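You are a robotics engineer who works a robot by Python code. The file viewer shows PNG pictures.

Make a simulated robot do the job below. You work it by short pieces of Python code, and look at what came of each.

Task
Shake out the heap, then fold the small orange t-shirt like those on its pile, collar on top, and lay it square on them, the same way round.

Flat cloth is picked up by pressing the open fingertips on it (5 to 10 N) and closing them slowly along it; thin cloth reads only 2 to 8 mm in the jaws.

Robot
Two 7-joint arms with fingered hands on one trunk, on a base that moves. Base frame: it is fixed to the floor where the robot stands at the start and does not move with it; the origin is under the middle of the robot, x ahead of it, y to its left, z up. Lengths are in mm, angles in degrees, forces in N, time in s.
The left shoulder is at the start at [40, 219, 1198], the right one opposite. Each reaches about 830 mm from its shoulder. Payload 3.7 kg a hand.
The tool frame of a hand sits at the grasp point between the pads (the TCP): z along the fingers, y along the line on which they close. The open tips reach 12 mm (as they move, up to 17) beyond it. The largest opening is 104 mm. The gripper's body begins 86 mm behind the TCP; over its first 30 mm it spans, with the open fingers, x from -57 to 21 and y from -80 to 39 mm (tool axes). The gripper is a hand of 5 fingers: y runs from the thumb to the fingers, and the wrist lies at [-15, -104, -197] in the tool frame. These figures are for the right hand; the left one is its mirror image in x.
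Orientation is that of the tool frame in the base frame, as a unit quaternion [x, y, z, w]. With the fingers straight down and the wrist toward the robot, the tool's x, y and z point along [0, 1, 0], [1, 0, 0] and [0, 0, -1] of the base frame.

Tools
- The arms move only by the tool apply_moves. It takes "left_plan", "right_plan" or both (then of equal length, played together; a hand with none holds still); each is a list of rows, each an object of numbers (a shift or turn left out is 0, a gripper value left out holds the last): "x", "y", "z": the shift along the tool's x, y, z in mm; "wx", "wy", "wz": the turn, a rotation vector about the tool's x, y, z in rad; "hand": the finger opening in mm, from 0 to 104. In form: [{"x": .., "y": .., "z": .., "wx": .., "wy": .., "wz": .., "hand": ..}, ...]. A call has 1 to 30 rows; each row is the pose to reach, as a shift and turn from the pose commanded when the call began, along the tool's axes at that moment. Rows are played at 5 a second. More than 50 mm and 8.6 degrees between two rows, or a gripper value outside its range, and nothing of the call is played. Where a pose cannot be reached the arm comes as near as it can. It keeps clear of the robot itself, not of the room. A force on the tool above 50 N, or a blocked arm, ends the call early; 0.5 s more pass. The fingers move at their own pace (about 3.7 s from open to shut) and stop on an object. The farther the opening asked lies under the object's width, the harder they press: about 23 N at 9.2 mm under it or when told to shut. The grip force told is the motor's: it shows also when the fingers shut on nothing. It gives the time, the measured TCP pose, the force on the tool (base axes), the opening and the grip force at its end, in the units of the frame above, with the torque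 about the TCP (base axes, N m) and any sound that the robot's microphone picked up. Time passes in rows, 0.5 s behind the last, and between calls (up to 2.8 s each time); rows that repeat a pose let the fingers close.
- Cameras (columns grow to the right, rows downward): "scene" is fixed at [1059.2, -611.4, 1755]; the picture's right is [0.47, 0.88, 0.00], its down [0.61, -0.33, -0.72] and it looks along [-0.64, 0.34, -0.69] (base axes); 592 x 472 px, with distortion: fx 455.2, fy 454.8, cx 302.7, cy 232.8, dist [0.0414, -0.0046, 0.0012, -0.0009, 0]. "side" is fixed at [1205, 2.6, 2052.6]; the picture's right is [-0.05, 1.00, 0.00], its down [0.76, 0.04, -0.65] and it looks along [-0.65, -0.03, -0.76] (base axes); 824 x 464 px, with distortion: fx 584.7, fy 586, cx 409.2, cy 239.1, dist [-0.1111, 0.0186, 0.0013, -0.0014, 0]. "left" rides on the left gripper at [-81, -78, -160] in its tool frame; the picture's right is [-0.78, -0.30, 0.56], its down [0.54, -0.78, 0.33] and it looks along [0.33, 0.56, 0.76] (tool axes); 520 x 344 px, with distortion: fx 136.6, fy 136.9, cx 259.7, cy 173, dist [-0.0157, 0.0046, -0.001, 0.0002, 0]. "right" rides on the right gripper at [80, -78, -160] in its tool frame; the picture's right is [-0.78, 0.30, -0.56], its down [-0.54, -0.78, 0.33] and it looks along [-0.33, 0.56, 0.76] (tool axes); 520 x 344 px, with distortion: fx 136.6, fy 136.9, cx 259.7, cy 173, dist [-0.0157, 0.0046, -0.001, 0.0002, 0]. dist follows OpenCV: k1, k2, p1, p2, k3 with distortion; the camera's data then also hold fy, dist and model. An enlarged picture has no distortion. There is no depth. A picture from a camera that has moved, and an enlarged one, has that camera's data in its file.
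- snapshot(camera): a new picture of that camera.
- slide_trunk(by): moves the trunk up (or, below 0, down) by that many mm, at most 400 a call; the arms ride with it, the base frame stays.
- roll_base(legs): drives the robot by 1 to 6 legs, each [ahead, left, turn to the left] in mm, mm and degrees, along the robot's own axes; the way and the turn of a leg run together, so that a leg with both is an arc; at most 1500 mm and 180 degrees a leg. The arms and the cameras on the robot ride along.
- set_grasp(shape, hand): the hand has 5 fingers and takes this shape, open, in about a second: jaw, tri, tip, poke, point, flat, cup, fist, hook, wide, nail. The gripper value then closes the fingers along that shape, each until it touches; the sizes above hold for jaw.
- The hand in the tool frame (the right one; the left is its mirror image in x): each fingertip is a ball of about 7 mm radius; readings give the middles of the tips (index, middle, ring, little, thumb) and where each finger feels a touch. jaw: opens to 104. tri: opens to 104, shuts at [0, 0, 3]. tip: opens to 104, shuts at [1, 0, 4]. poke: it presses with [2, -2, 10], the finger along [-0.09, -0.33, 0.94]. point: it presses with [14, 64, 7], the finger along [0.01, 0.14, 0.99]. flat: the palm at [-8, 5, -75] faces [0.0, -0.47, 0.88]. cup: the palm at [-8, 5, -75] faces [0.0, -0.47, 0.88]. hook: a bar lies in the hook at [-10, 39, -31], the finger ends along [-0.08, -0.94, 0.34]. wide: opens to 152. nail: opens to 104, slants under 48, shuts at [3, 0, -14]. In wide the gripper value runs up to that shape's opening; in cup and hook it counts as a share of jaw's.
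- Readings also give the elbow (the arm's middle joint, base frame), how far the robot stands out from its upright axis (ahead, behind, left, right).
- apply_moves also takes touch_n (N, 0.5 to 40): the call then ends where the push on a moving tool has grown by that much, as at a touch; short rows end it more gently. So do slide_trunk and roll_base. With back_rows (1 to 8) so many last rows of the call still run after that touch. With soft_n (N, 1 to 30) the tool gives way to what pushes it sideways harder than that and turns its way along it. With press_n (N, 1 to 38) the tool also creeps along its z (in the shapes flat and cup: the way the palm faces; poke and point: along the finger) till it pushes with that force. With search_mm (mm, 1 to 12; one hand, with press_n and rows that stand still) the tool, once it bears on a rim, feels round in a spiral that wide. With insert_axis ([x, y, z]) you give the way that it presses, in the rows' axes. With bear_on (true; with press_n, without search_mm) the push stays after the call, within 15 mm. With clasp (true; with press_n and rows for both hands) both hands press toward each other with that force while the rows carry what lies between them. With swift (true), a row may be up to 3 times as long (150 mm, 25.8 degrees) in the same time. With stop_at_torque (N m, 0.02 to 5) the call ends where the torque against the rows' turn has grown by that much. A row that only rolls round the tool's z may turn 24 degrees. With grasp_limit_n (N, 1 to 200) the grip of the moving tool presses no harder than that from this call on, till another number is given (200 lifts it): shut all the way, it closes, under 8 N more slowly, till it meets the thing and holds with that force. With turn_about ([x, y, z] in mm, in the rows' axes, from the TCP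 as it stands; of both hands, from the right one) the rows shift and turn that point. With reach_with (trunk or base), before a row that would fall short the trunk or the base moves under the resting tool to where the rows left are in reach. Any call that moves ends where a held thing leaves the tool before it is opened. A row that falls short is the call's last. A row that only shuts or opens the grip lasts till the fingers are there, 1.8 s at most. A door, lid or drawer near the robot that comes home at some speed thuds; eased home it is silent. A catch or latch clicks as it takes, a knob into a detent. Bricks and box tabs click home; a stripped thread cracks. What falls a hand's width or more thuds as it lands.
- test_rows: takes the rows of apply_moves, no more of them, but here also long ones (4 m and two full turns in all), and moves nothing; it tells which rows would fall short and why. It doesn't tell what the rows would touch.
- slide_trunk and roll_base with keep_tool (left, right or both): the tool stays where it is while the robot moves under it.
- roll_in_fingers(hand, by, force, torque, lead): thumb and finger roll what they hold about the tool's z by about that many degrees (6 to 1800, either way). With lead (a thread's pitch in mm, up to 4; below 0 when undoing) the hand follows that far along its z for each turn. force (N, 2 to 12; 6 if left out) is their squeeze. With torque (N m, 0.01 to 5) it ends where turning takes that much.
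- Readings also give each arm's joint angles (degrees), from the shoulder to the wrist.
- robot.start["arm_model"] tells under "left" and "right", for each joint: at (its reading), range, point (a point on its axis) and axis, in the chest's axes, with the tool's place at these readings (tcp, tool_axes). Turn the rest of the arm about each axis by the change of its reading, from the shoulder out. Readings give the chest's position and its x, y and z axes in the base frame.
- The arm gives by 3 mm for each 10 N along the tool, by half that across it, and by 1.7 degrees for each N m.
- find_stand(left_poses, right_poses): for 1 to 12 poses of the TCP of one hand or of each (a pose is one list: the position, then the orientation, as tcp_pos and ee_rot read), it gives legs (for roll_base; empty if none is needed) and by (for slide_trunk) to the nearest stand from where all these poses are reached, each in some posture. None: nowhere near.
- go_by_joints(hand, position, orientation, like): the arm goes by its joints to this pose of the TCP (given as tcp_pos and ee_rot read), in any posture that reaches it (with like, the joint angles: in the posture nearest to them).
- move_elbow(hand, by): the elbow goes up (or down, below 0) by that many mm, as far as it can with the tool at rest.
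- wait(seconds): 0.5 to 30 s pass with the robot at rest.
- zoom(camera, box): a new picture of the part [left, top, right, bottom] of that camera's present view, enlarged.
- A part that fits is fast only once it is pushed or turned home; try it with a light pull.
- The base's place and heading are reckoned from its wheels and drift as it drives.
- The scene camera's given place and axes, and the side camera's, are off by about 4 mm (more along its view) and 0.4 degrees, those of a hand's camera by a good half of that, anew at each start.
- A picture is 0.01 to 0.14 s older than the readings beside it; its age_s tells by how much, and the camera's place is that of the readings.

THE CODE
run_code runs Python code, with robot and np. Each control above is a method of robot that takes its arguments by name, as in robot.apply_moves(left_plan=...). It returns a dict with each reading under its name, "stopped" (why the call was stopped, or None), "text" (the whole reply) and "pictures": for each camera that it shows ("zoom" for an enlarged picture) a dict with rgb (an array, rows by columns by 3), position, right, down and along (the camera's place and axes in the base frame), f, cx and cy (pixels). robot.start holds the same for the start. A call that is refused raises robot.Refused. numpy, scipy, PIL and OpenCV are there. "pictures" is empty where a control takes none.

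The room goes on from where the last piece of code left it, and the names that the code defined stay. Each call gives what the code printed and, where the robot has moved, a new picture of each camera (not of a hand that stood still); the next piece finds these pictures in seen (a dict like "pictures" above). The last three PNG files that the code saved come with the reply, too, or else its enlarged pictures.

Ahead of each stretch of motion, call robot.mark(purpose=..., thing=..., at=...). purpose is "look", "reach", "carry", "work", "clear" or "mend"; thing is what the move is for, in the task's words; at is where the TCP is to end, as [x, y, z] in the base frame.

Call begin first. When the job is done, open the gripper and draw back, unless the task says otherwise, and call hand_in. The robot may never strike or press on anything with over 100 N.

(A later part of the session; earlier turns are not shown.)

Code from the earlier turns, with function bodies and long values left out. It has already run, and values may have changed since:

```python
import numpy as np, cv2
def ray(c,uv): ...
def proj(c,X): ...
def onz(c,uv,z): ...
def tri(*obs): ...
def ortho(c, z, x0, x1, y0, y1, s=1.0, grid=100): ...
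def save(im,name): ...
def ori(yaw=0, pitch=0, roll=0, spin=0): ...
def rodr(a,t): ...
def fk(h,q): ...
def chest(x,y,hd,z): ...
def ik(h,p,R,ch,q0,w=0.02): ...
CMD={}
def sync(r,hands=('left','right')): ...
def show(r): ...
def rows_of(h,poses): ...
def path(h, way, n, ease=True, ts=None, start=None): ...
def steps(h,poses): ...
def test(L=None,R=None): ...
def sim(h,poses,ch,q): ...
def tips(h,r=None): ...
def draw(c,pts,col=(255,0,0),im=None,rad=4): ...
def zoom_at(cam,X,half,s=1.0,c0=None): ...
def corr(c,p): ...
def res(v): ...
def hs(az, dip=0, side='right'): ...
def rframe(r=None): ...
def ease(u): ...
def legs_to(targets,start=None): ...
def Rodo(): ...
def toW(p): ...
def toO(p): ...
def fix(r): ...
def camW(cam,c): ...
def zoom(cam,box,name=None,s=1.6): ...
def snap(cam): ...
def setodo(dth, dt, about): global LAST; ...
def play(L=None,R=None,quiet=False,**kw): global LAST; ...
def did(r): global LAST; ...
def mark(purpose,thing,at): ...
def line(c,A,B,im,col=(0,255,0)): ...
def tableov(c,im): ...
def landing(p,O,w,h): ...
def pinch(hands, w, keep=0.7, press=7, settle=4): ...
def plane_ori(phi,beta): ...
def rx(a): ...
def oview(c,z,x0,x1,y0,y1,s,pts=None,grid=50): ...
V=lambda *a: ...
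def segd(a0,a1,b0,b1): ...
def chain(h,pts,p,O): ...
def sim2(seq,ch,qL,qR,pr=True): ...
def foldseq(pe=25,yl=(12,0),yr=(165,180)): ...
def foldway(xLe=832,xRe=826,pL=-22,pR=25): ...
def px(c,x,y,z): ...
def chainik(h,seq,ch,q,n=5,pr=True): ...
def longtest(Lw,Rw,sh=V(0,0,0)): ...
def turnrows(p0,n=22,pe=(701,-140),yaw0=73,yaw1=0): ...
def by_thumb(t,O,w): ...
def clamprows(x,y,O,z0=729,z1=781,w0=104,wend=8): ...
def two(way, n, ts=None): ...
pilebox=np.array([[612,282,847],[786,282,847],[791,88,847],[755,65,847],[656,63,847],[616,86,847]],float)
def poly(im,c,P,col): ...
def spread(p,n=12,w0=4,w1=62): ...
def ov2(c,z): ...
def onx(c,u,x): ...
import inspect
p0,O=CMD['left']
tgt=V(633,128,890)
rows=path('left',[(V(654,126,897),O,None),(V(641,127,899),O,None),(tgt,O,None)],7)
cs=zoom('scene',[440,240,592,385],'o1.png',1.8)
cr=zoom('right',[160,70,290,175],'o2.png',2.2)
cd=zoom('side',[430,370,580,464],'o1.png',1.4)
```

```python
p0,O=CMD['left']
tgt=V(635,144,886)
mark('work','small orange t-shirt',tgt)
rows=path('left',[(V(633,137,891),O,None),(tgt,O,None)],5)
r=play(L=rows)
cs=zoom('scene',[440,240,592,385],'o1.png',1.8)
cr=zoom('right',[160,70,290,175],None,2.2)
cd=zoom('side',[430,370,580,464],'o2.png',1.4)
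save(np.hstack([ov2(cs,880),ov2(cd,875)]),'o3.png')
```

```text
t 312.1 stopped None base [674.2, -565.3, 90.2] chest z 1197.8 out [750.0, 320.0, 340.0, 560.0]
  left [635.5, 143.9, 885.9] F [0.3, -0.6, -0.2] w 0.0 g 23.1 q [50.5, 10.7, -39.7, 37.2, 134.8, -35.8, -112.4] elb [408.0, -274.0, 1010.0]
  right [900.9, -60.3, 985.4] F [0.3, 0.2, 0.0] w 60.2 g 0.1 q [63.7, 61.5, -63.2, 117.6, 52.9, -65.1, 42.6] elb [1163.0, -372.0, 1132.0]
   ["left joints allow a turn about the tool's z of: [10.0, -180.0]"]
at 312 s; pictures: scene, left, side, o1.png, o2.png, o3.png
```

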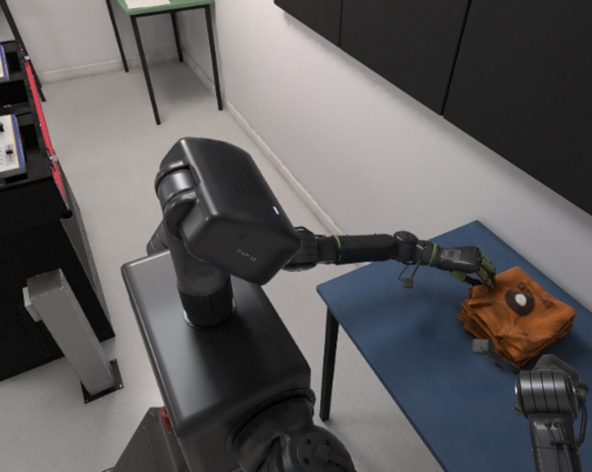

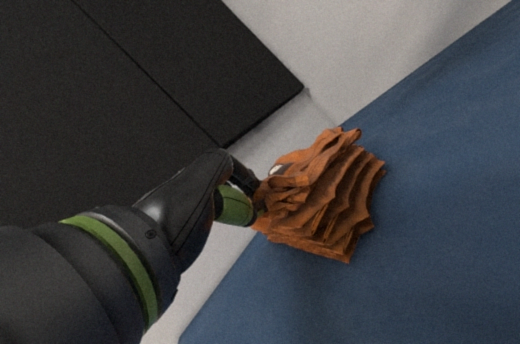

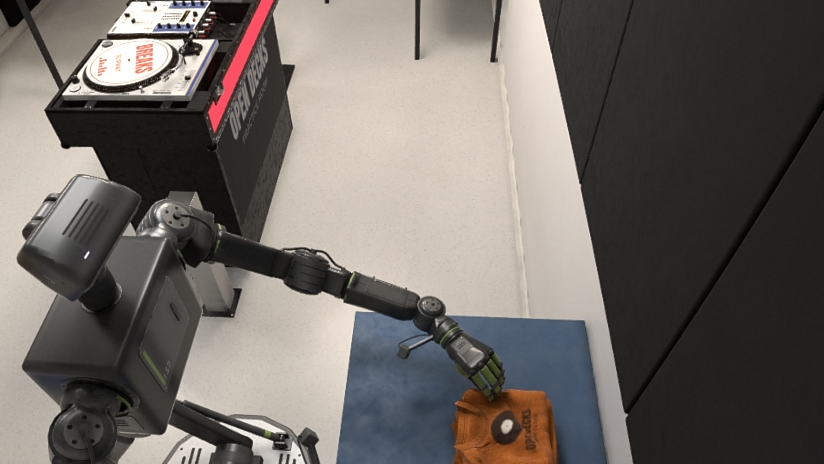

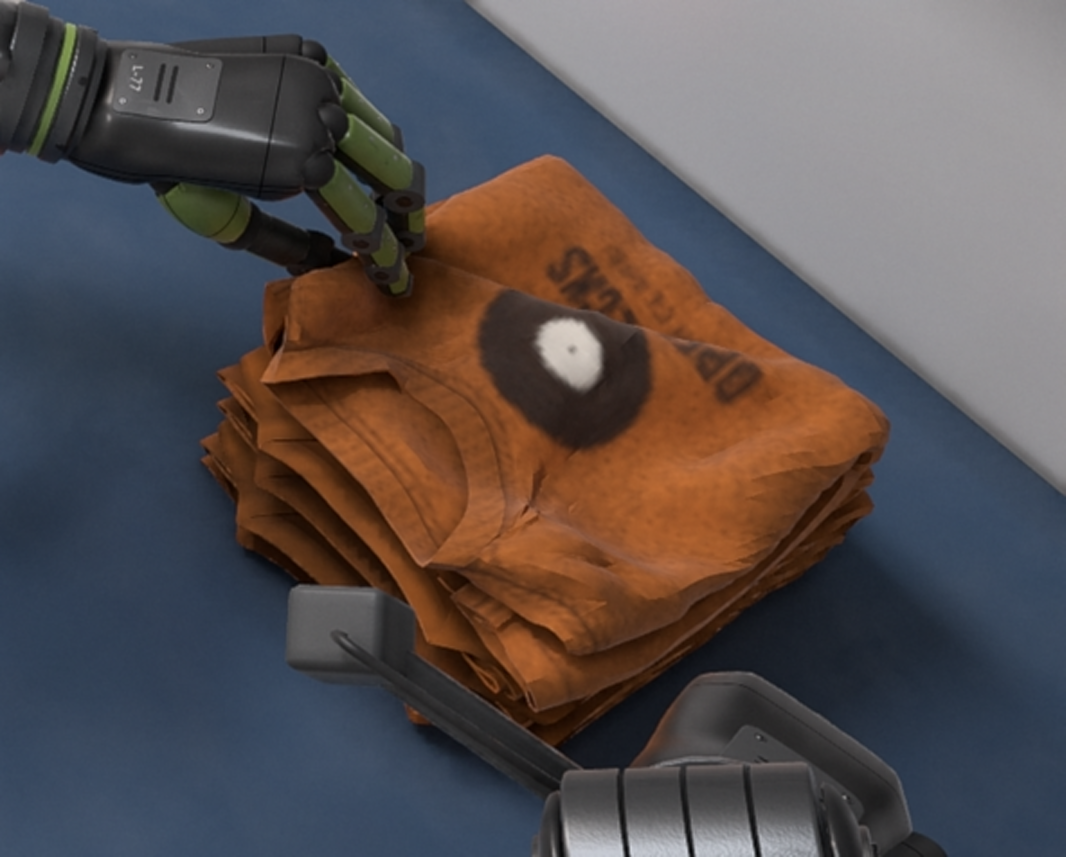

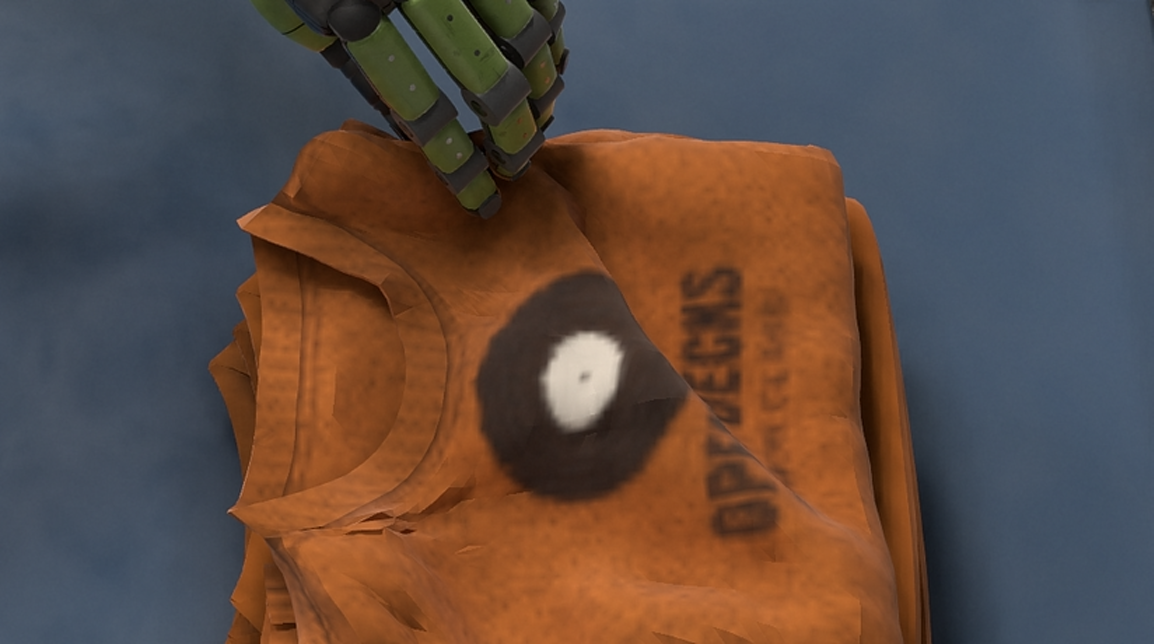

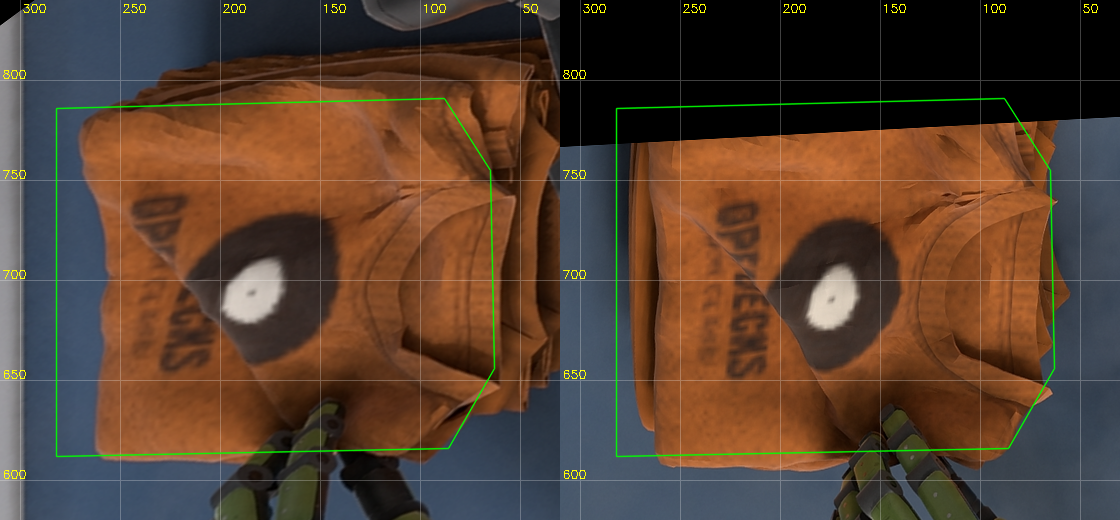

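```python
p0,O=CMD['left']
th=tips('left')[4]; print(th)
t0=p0+O.apply([0,-7,3])
end=V(565,60,940)
mark('clear','small orange t-shirt',end)
rows=[]
for i,w in enumerate([6,12,18,24,28]):
    rows.append((by_thumb(t0+V(0.5,0,-0.8)*min(i+1,4),O,w),O,28))
pa=rows[-1][0]
more=path('left',[(pa+V(-22,-5,0),O,28),(pa+V(-46,-13,4),O,30),(end,O,40)],13,start=(pa,O),ts=[0.33,0.58,1.0])
rows+=more
print(steps('left',rows))
t=robot.test_rows(left_plan=rows_of('left',rows)); print(t['text'][:400])
r=play(L=rows)
cs=zoom('scene',[440,240,592,385],'o1.png',1.8)
cr=zoom('right',[160,70,290,175],'o2.png',2.2)
cd=zoom('side',[430,370,580,464],None,1.4)
save(np.hstack([ov2(cs,878),ov2(cd,875)]),'o3.png')
```

```text
[632.56226446 141.6954965  878.42204077]
(np.float64(19.8), 0)
every row is in reach
left fingertips at the last pose, as now bent (base frame): [[601.0, 46.0, 942.0], [588.0, 56.0, 942.0], [573.0, 66.0, 944.0], [558.0, 71.0, 955.0], [588.0, 42.0, 932.0]]
t 316.9 stopped None base [674.2, -565.3, 90.2] chest z 1198.0 out [680.0, 320.0, 480.0, 560.0]
  left [564.8, 60.8, 939.6] F [0.1, -0.4, -0.1] w 40.3 g 0.1 q [40.3, 36.7, -46.1, 78.7, 131.5, -22.7, -90.0] elb [277.0, -345.0, 1007.0]
  right [900.4, -59.9, 985.3] F [0.4, 0.2, 0.0] w 60.2 g 0.1 q [63.7, 61.5, -63.2, 117.5, 52.9, -65.0, 42.6] elb [1163.0, -372.0, 1132.0]
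   ["left joints allow a turn about the tool's z of: [150.0, -60.0]"]
at 317 s; pictures: scene, left, side, o1.png, o2.png, o3.png
```

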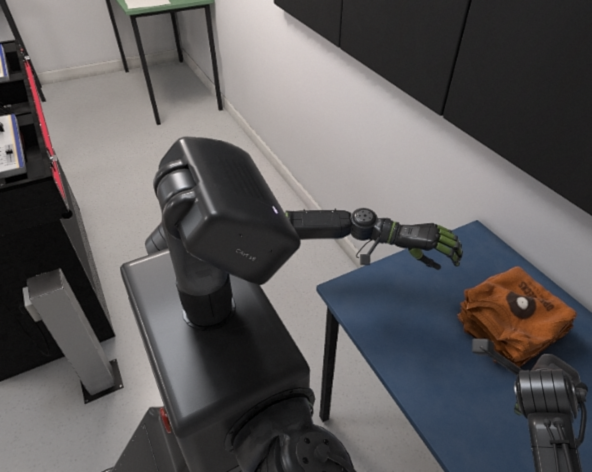

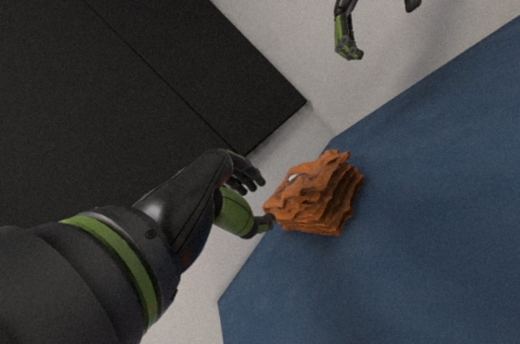

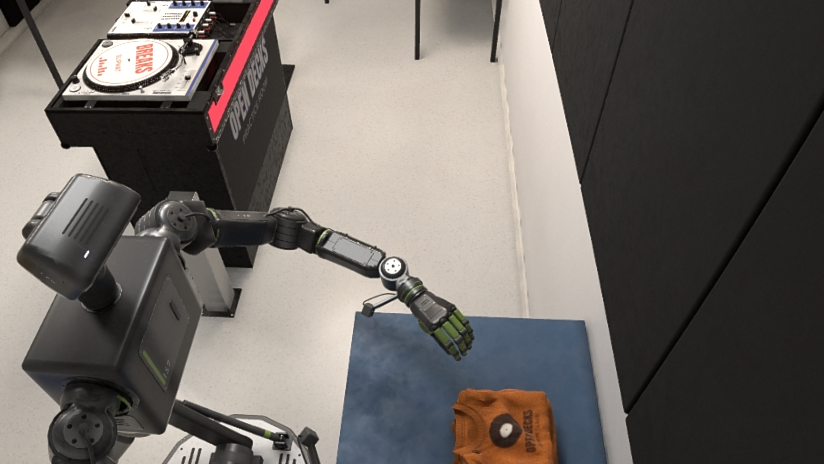

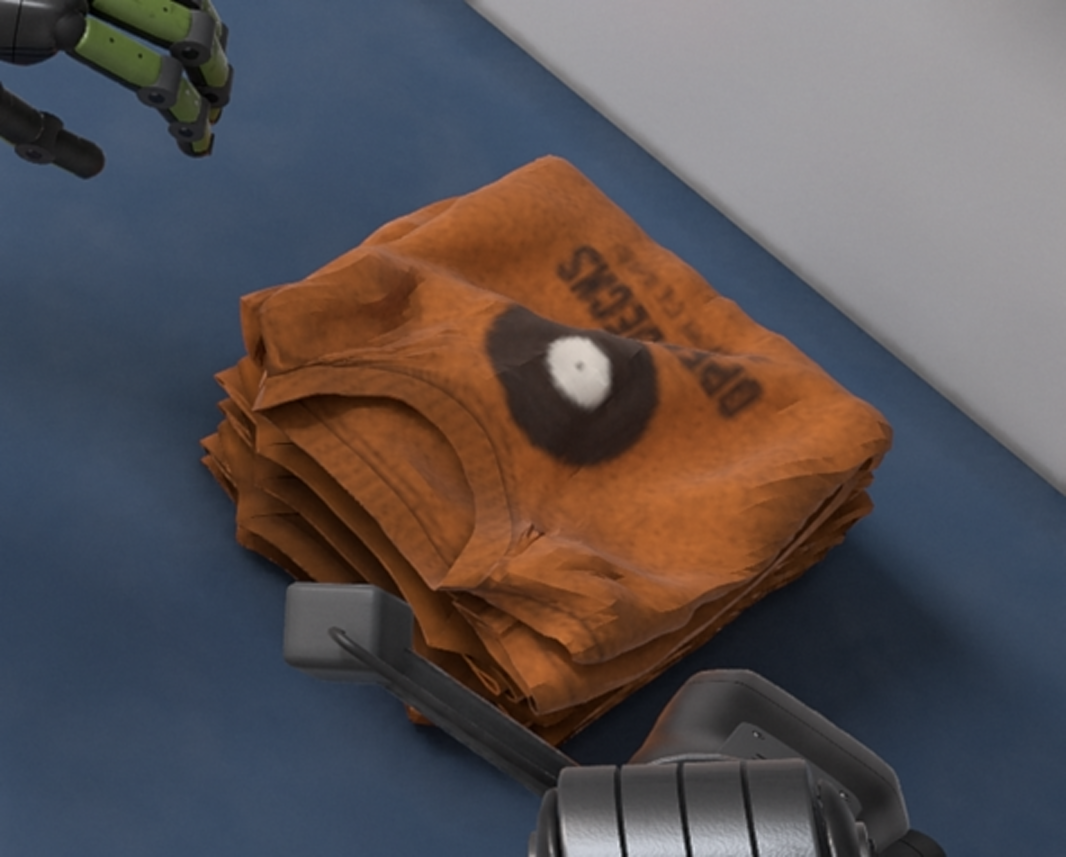

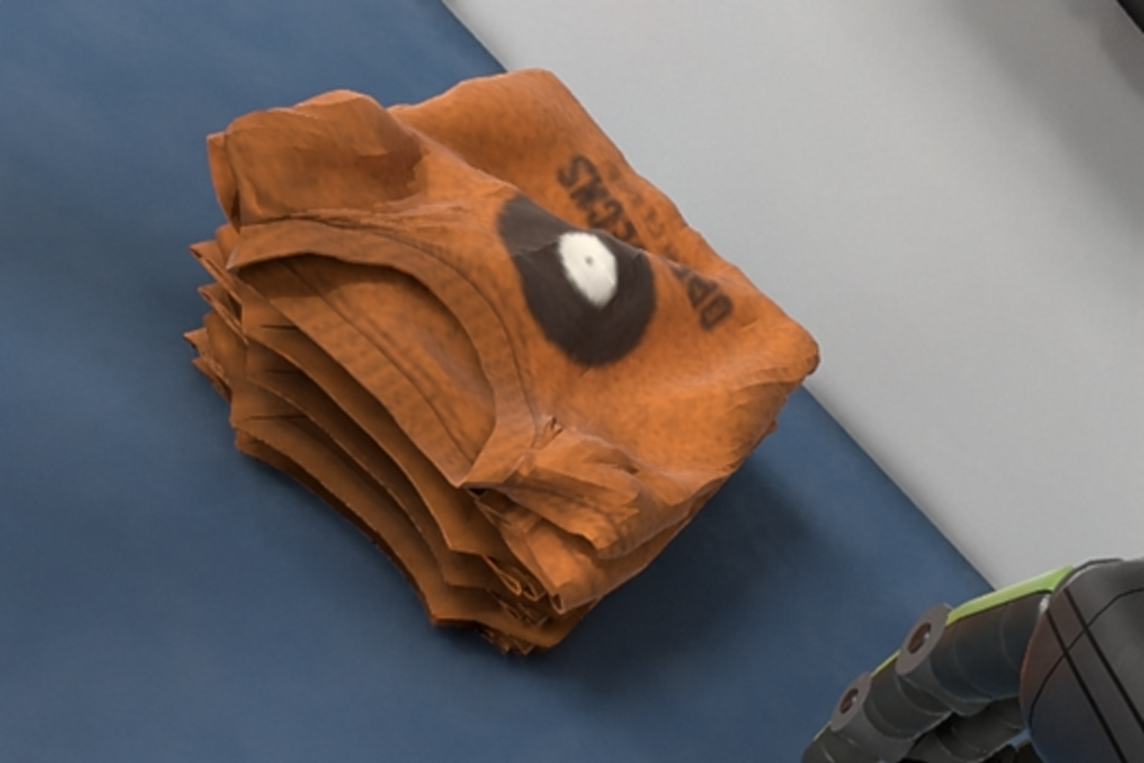

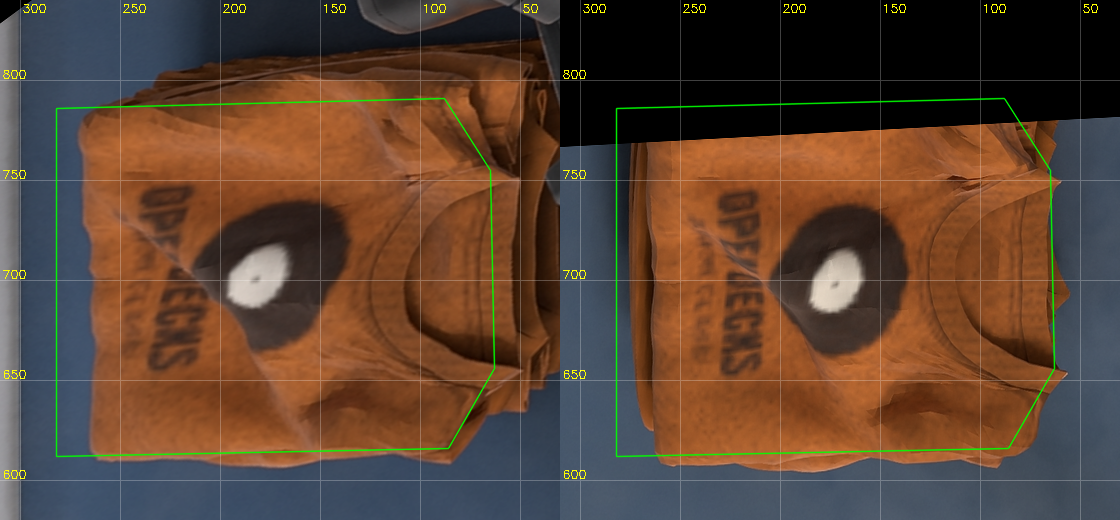

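```python
cd=zoom('side',[430,370,580,464],'o1.png',1.4)
cl=zoom('left',[250,135,380,250],'o2.png',2.2)
for n,a,b in [('hump',(372,250),(345,92)),('collarL',(253,409),(226,267)),('collarR',(439,587),(458,486)),('print',(579,366),(589,261)),('farL',(548,155),(535,69)),('farR',(892,435),(820,360)),('shoulderR',(583,663),(606,557)),('lowR',(538,712),(557,613)),('lowL',(241,296),(208,136)),('ridge',(516,305),(520,194))]:
    print(n,tri((cs,np.array(a)),(cr,np.array(b))))
```

```text
hump (array([613.2, 151.9, 876.4]), [[-4.7, 0.1], [5.4, 0.9]])
collarL (array([636.1,  81.1, 837. ]), [[2.2, -0.7], [-2.9, 0.8]])
collarR (array([748.9,  63.4, 863.4]), [[3.2, 6.2], [-3.9, -6.8]])
print (array([706.7, 175.5, 885.6]), [[6.4, 5.2], [-6.0, -6.1]])
farL (array([606.7, 271.9, 867.3]), [[4.7, 1.9], [-4.4, -2.9]])
farR (array([790.7, 253.3, 888.3]), [[4.5, 9.3], [-2.6, -8.3]])
shoulderR (array([802.7,  72.1, 881.6]), [[-0.4, 3.5], [0.3, -3.6]])
lowR (array([804.6,  53.9, 864.4]), [[-2.1, 4.1], [1.9, -4.4]])
lowL (array([589.8, 115.8, 841.8]), [[3.0, -0.7], [-4.0, 0.4]])
ridge (array([665.2, 188.4, 873.6]), [[5.0, 2.5], [-5.0, -3.4]])
at 317 s; pictures: o1.png, o2.png
```

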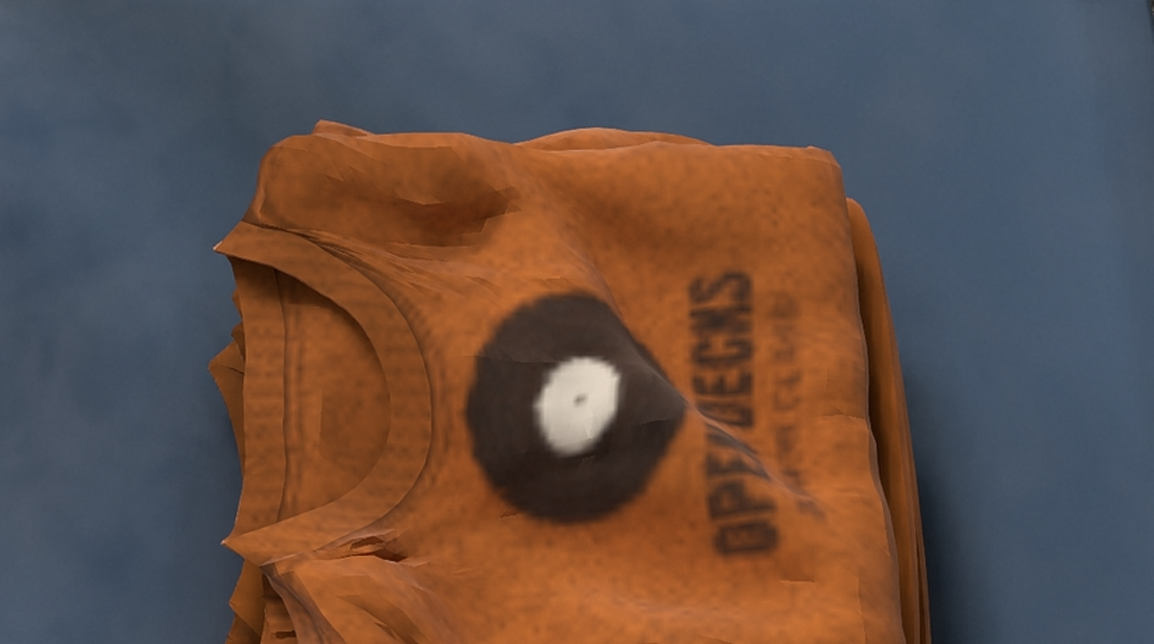

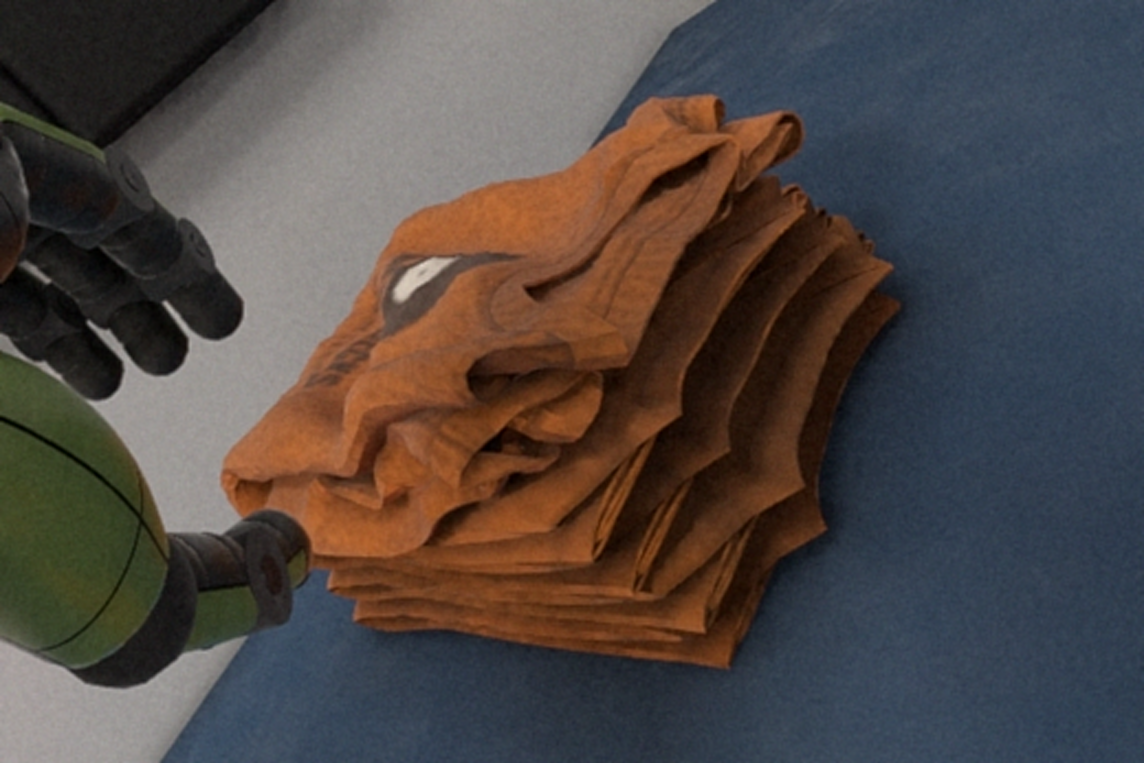

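```python
for n,a,b,c in [('collarL',(253,409),(213,248),(627,365)),('collarR',(439,587),(221,543),(736,140)),('print',(579,366),(580,399),(424,270)),('farL',(548,155),(828,150),(222,470)),('hump',(345,255),(440,133),(345,405)),('lowL',(241,296),(318,121),(460,487))]:
    print(n,tri((cs,np.array(a)),(cd,np.array(b)),(cl,np.array(c))))
# epipolar sweeps: for side-view pixels, show heights in the left view
im=cl['rgb'].copy()
for uv,col in [((440,133),(0,255,0)),((300,137),(0,255,255)),((520,160),(255,255,0)),((640,365),(255,0,255))]:
    for z in [850,860,870,880,890,900,910]:
        P=onz(cd,np.array(uv),z); q=proj(cl,P)
        cv2.circle(im,(int(q[0]),int(q[1])),3,col,-1); cv2.putText(im,str(z),(int(q[0])+4,int(q[1])),0,0.35,col,1)
save(im,'o1.png')
im=cr['rgb'].copy()
for uv,col in [((440,133),(0,255,0)),((300,137),(0,255,255)),((520,160),(255,255,0)),((640,365),(255,0,255))]:
    for z in [850,860,870,880,890,900,910]:
        P=onz(cd,np.array(uv),z); q=proj(cr,P)
        cv2.circle(im,(int(q[0]),int(q[1])),3,col,-1); cv2.putText(im,str(z),(int(q[0])+4,int(q[1])),0,0.35,col,1)
save(im,'o2.png')
```

```text
collarL (array([651. ,  55.8, 868.4]), [[-0.4, 1.8], [-3.1, 1.8], [-7.6, 1.7]])
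collarR (array([749.7,  57.4, 872.1]), [[-0.1, 1.3], [-7.8, 3.5], [-10.3, 4.3]])
print (array([709.6, 165.5, 896.7]), [[3.5, 2.4], [-12.4, 7.5], [-11.8, 5.4]])
farL (array([620.2, 250.1, 890.8]), [[10.1, 3.1], [-16.3, 10.8], [-15.1, 8.3]])
hump (array([622.2, 125.7, 898.7]), [[5.9, -2.8], [-9.0, 3.3], [-2.8, 5.8]])
lowL (array([607.5,  88.8, 873.8]), [[2.3, 2.8], [-6.9, 3.3], [-11.8, 4.4]])
at 317 s; pictures: o1.png, o2.png
```

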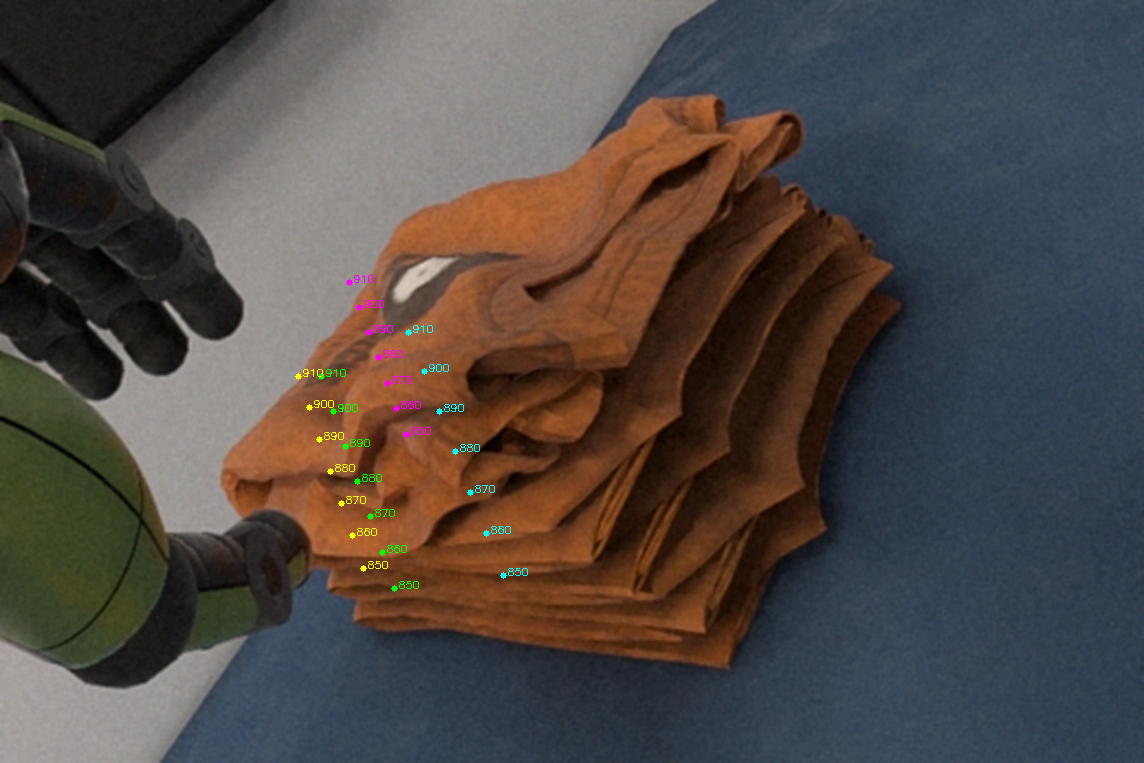

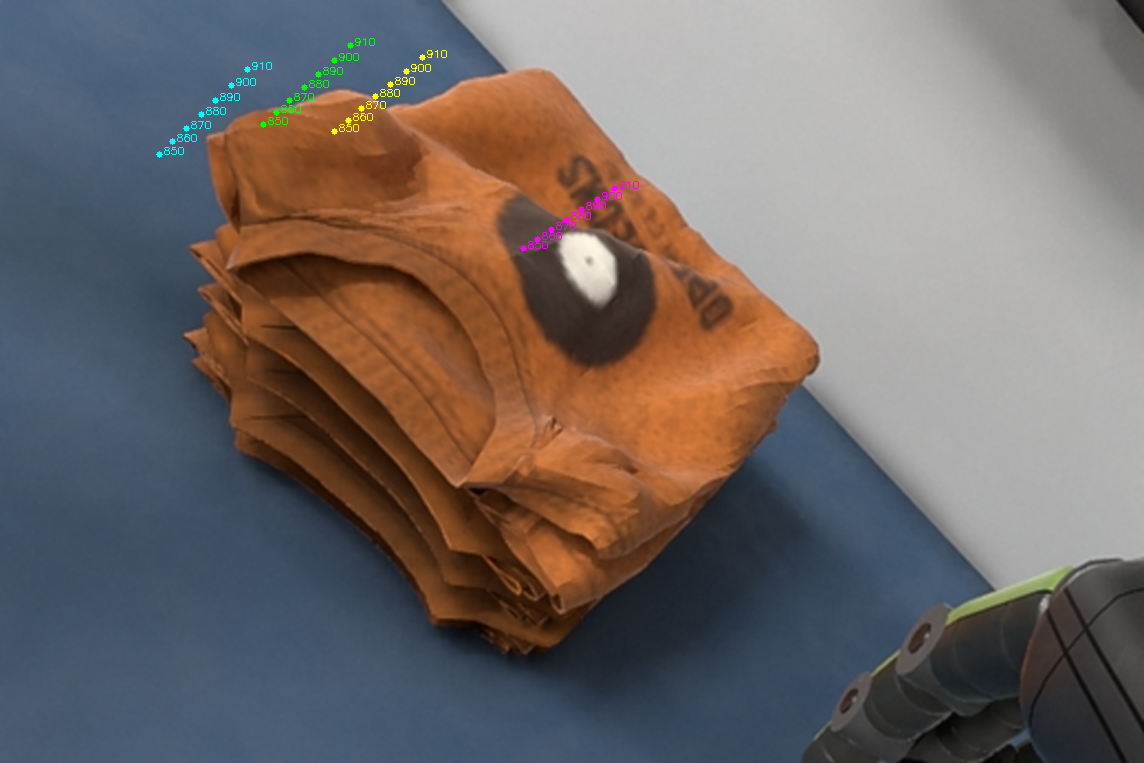

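```python
from scipy.ndimage import gaussian_filter
def orth_raw(c,z,x0=590,x1=820,y0=40,y1=290,s=1.5):
    xs=x1-np.arange(int((x1-x0)*s))/s; ys=y1-np.arange(int((y1-y0)*s))/s
    X,Y=np.meshgrid(xs,ys,indexing='ij')
    P=np.stack([X,Y,np.full_like(X,z)],-1)-np.array(c['position'])
    d=P@np.array(c['along'])
    u=c['cx']+c['f']*(P@np.array(c['right']))/d; v=c['cy']+c['f']*(P@np.array(c['down']))/d
    return cv2.remap(c['rgb'],u.astype(np.float32),v.astype(np.float32),cv2.INTER_LINEAR),xs,ys
def feat(im):
    g=np.log(im.astype(float).sum(2)+20)
    return gaussian_filter(g,1.2)-gaussian_filter(g,5)
def ncc(a,b,sg=9):
    return gaussian_filter(a*b,sg)/np.sqrt(gaussian_filter(a*a,sg)*gaussian_filter(b*b,sg)+1e-9)
zs=np.arange(850,915,1.5)
S=[]
for z in zs:
    a,xs,ys=orth_raw(cs,z); b,_,_=orth_raw(cd,z)
    S.append(ncc(feat(a),feat(b)))
S=np.array(S); H=zs[S.argmax(0)]; C=S.max(0)
for x in range(770,605,-15):
    i=np.abs(xs-x).argmin()
    print(x,' '.join(('%3d'%(H[i,np.abs(ys-y).argmin()]-847) if C[i,np.abs(ys-y).argmin()]>0.35 else '  .') for y in range(265,55,-15)))
print('   ',' '.join('%3d'%y for y in range(265,55,-15)))
```

```text
770   .   .  43   .   .   .   .   .   .   .   .   .   .   .
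755  58   .  43  45  37   .  39  42  57   .  24  33  30  13
740  36  37  43  43  40  39  33  19  19  18  21   .  27  13
725  34  36  34  45  45  45  43  39  24  25  19  19   .  12
710  34  34  31  31   .  46  46  42  40  31  19  19  21  13
695  33   .  34  33  31  45  45  43  42  42  25  58  19  13
680  33   .  37  36  31   .  40  43  42  40  33  31  28  12
665  31  18  39  39  34  31  36  42  39  36  33  30  30  30
650  33   .  40  40  37  43  34  37  34  33  33  33  33  24
635   .   .  43  58  45  40  33  36  37  45  64  48  46   .
620   .  33  43  58  67  39  34   .  36  49  58  46   .   .
    265 250 235 220 205 190 175 160 145 130 115 100  85  70
at 317 s; pictures: none, as the robot has not moved
```

```python
Op=ori(55,28,0)
print(Op.apply([0,-0.47,0.88]), Op.apply([0,0.88,0.47]))
palm_loc=np.array([8,5,-75.])
palm=V(640,122,872)
tcp=palm-Op.apply(palm_loc); print(tcp)
rows=path('left',[(tcp+V(-10,-10,55),Op,None),(tcp,Op,None)],12)
print(steps('left',rows))
t=robot.test_rows(left_plan=rows_of('left',rows)); print(t['text'][:300])
if 'every row is in reach' in t['text']:
    mark('reach','small orange t-shirt',tcp+V(0,0,35))
    r=fix(robot.set_grasp(shape='flat',hand='left')); LAST=r; show(r)
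    print(r['left_fingertips'], r['left_grip_width'])
    T=tcp+Op.apply(np.array(r['left_fingertips'])); print(T.round(1))
    im=oview(cs,885,540,840,0,310,2.0,pts=list(T)+[palm]); save(im,'o1.png')
```

```text
[-0.00106134 -0.00151575 -0.99764552] [ 0.57222596  0.81722336 -0.00185039]
[664.21686363 142.63769116 803.43157272]
(np.float64(20.2), np.float64(4.0))
every row is in reach
left fingertips at the last pose, as now bent (base frame): [[712.0, 142.0, 813.0], [698.0, 152.0, 812.0], [685.0, 161.0, 816.0], [669.0, 167.0, 828.0], [678.0, 106.0, 788.0]]
t 317.8 stopped None base [674.2, -565.3, 90.2] chest z 1198.0 out [690.0, 320.0, 480.0, 560.0]
  left [564.9, 60.7, 940.0] F [0.2, -0.7, -0.2] w 96.0 g 0.1 q [40.3, 36.8, -46.1, 78.8, 131.5, -22.7, -90.0] elb [277.0, -345.0, 1007.0]
  right [900.6, -59.9, 985.3] F [0.1, 0.2, 0.1] w 60.2 g 0.0 q [63.7, 61.5, -63.2, 117.5, 52.9, -65.0, 42.6] elb [1163.0, -372.0, 1133.0]
[[-11.8, 92.7, -19.8], [9.4, 99.6, -14.6], [32.8, 90.1, -16.0], [53.4, 70.8, -31.3], [-47.2, 53.6, -46.0]] 96.0
[[715.5 195.3 864.4]
 [703.  214.5 863.1]
 [678.7 220.5 859.9]
 [647.9 212.4 864.3]
 [717.6 136.6 869.2]]
at 318 s; pictures: scene, left, side, o1.png
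```

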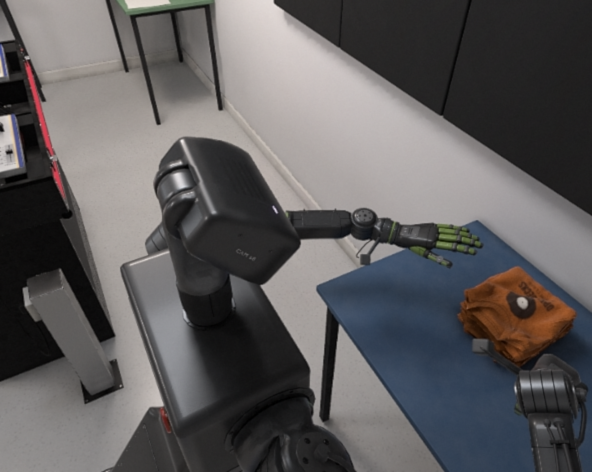

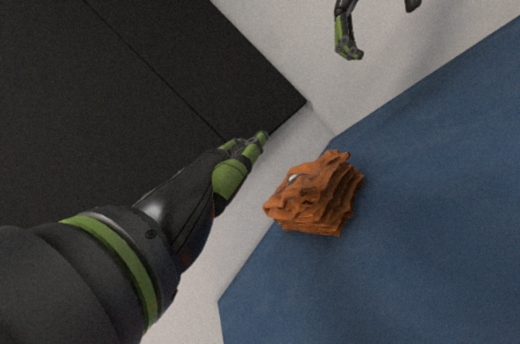

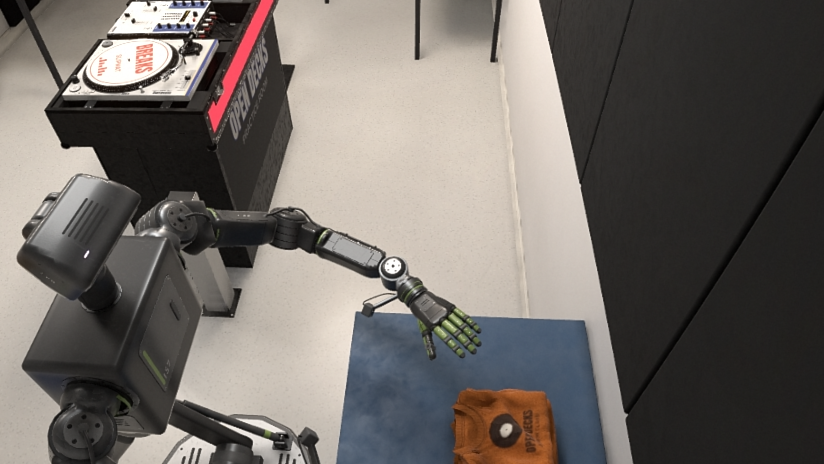

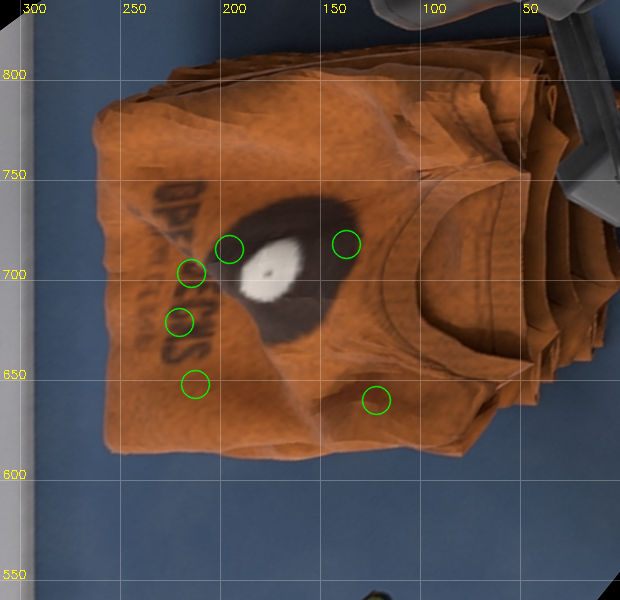

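```python
Op=ori(55,35,0)
FT=np.array(LAST['left_fingertips'])
palm=V(638,124,866)
tcp=palm-Op.apply(palm_loc); print(tcp, (tcp+Op.apply(FT)).round(1))
top=tcp+V(0,0,46)
rows=path('left',[(top+V(-12,-11,20),Op,None),(top,Op,None)],9)
print(steps('left',rows), [round(float((p+O.apply(FT))[:,2].min()),0) for p,O,_ in rows])
down=[(top+(tcp-top)*(i+1)/10,Op,None) for i in range(10)]
t=robot.test_rows(left_plan=rows_of('left',rows+down)); print(t['text'][:300])
if 'every row is in reach' in t['text']:
    mark('reach','small orange t-shirt',top)
    r=play(L=rows)
    mark('work','small orange t-shirt',tcp)
    r=play(L=down,touch_n=7)
    print(r['text'][:200]); print(tips('left').round(1))
    cs=zoom('scene',[440,240,592,385],'o1.png',1.8)
    cr=zoom('right',[160,70,290,175],'o2.png',2.2)
```

```text
[666.87822943 151.29481143 801.6957145 ] [[713.6 197.4 871.1]
 [701.2 216.7 870.8]
 [677.1 223.  866.5]
 [646.1 214.7 867.9]
 [715.6 138.6 870.1]]
(np.float64(23.4), np.float64(3.8)) [999.0, 994.0, 986.0, 976.0, 964.0, 950.0, 934.0, 922.0, 912.0]
every row is in reach
left fingertips at the last pose, as now bent (base frame): [[742.0, 179.0, 871.0], [730.0, 199.0, 870.0], [707.0, 205.0, 866.0], [675.0, 198.0, 868.0], [743.0, 120.0, 869.0]]
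t 320.2 stopped None base [674.2, -565.3, 90.2] chest z 1198.6 out [810.0, 320.0, 340.0, 560.0]
  left [667.6, 151.2, 846.8] F [-0.3, -0.4, -0.2] w 96.0 g 0.0 q [58.7, 11.1, -73.2, 42.3, 128.8, -4.8, -68.4] elb [413.0, -254.0, 1040.0]
  right [901.0, -60.4, 985.6] F [0.3, 0.2, 0.0] w 60.2 g 0.0 q [63.7, 61.5, -63.2, 117.6, 52.8, -65.1, 42.7] elb [1163.0, -372.0, 1133.0]
   ["left joints allow a turn about the tool's z of: [20.0, -20.0]"]
t 323.2 stopped None base [674.2, -565.3, 90.2] chest z 1198.6 out [800.0, 320.0, 280.0, 560.0]
  left [667.7, 151.3, 801.2] F [-0.2, -0.3, 1.2] w 96.0 g 0.0 q [52.3, 0.5, -46.0, 25.0, 127.7, -16.1, -95.9] elb [466.0, -267.0, 1016.0]
  right [900.9, -60.3, 985.6] F [0.4, 0.3, 0.2] w 60.2 g 0.1 q [63.7, 61.4, -63.2, 117.6, 52.8, -65.1, 42.7] elb [1163.0, -372.0, 1133.0]
   ["left joints allow a turn about the tool's z of: [0.0, -90.0]"]
time: 323.2
left_tcp_pos: [694.9, 133.7, 801.2]
left_ee_rot: [0.296, 0.907, 0.284, 0.093]
left_force: [-0.2, -0.3, 1.2]
left_wrist_torque: [0.1, -0.02, 0.11]
left_grip_width: 96.0
left_gripper_force: 
[[715.5 197.  876. ]
 [702.4 220.1 877.9]
 [679.6 225.2 876.8]
 [646.1 216.9 875.1]
 [711.8 143.8 871.6]]
at 323 s; pictures: scene, left, side, o1.png, o2.png
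```

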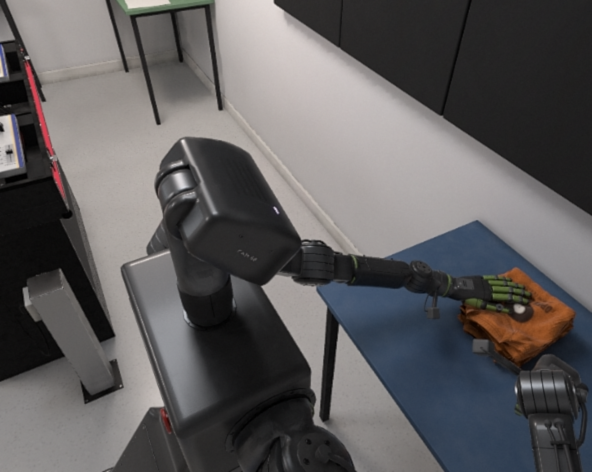

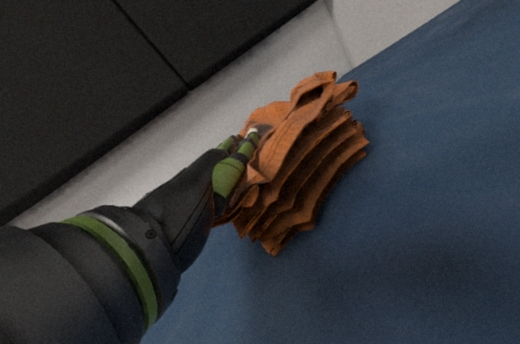

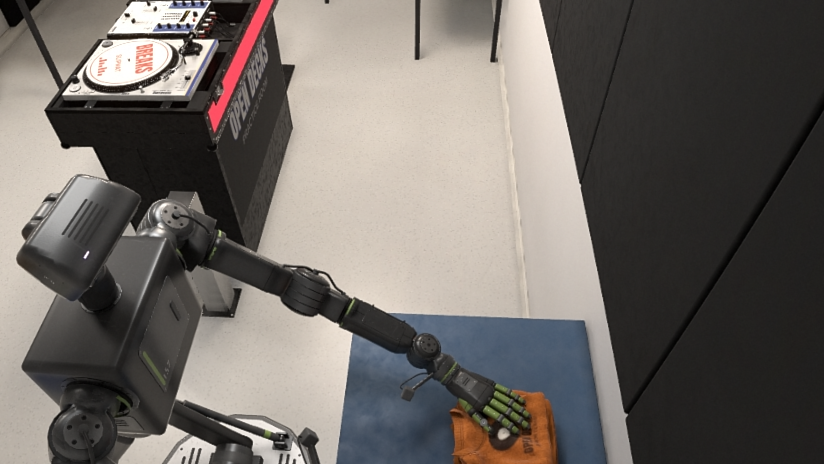

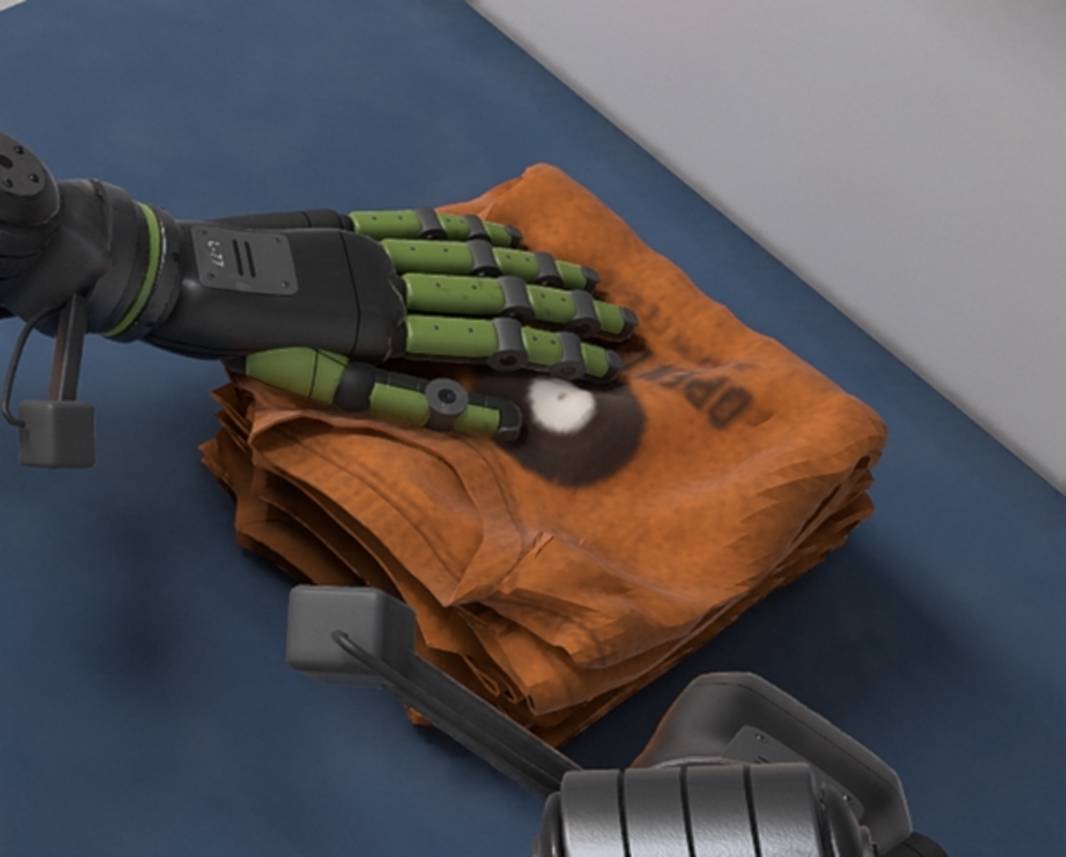

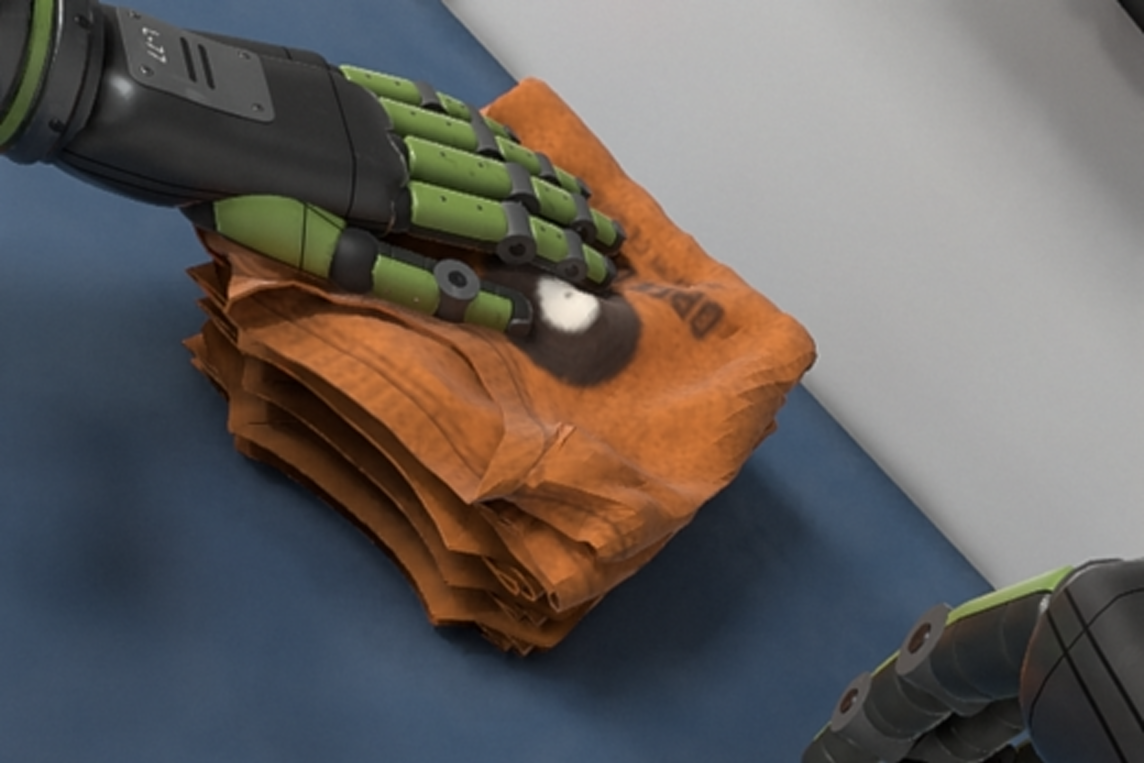

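```python
p0,O=CMD['left']
end=V(570,-10,915)
mark('clear','small orange t-shirt',end)
rows=path('left',[(p0+V(0,0,22),O,None),(p0+V(-3,-5,52),O,None),(p0+V(-35,-55,95),O,None),(end,O,None)],15,ts=[0.24,0.42,0.68,1.0])
print(steps('left',rows))
t=robot.test_rows(left_plan=rows_of('left',rows)); print(t['text'][:100])
r=play(L=rows)
cs=zoom('scene',[440,240,592,385],'o1.png',1.8)
cr=zoom('right',[160,70,290,175],'o2.png',2.2)
cd=zoom('side',[430,370,580,464],None,1.4)
save(np.hstack([ov2(cs,878),ov2(cd,875)]),'o3.png')
def hmap():
    S=[]
    for z in zs:
        a,xs,ys=orth_raw(cs,z); b,_,_=orth_raw(cd,z)
        S.append(ncc(feat(a),feat(b)))
    S=np.array(S); H=zs[S.argmax(0)]; C=S.max(0)
    for x in range(770,605,-15):
        i=np.abs(xs-x).argmin()
        print(x,' '.join(('%3d'%(H[i,np.abs(ys-y).argmin()]-847) if C[i,np.abs(ys-y).argmin()]>0.35 else '  .') for y in range(265,55,-15)))
    print('   ',' '.join('%3d'%y for y in range(265,55,-15)))
hmap()
```

```text
(np.float64(27.4), 0)
every row is in reach
left fingertips at the last pose, as now bent (base frame): [[642.0, 19.0, 990
t 327.3 stopped None base [674.2, -565.3, 90.2] chest z 1198.0 out [650.0, 320.0, 520.0, 560.0]
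  left [570.0, -9.8, 915.0] F [0.2, -0.5, 0.0] w 96.0 g 0.1 q [82.2, 48.8, -114.9, 105.1, 148.3, 25.7, -62.4] elb [228.0, -307.0, 1160.0]
  right [900.4, -60.2, 985.8] F [0.4, 0.0, 0.1] w 60.2 g 0.1 q [63.7, 61.4, -63.2, 117.4, 52.9, -65.0, 42.6] elb [1163.0, -372.0, 1133.0]
   ["left joints allow a turn about the tool's z of: [270.0, -20.0]"]
770   .   .  43  40   .  42   7  21   .   .   .   .   .   .
755  58   .  40  40  34   .  33  34  46   .   .  36  33  28
740  34  36  39  39  36  34  30  16  16  16  18   .   .   .
725  33  33  31   .  37  36  37  33  21  22  16  16  19   7
710  33  33  28  27  28  34  37  36  34  28  18  16  18   7
695  31  33  30  28  25  30  33  37  34  34  22  19  15   7
680  31  33  33  33  30  25  30  36  34  33  24  19  18  19
665  30  15  36  34  30  27  30  34  31  30  24  21  18  18
650  31  33  36  34  31  25  27  31  31  31  25  22  18  19
635   .  37  37  34  37  37  33  34  37  33  27  24  24  22
620  36  36  45  54   .  27  27  15  19  22  16  18  21  21
    265 250 235 220 205 190 175 160 145 130 115 100  85  70
at 327 s; pictures: scene, left, side, o1.png, o2.png, o3.png
```

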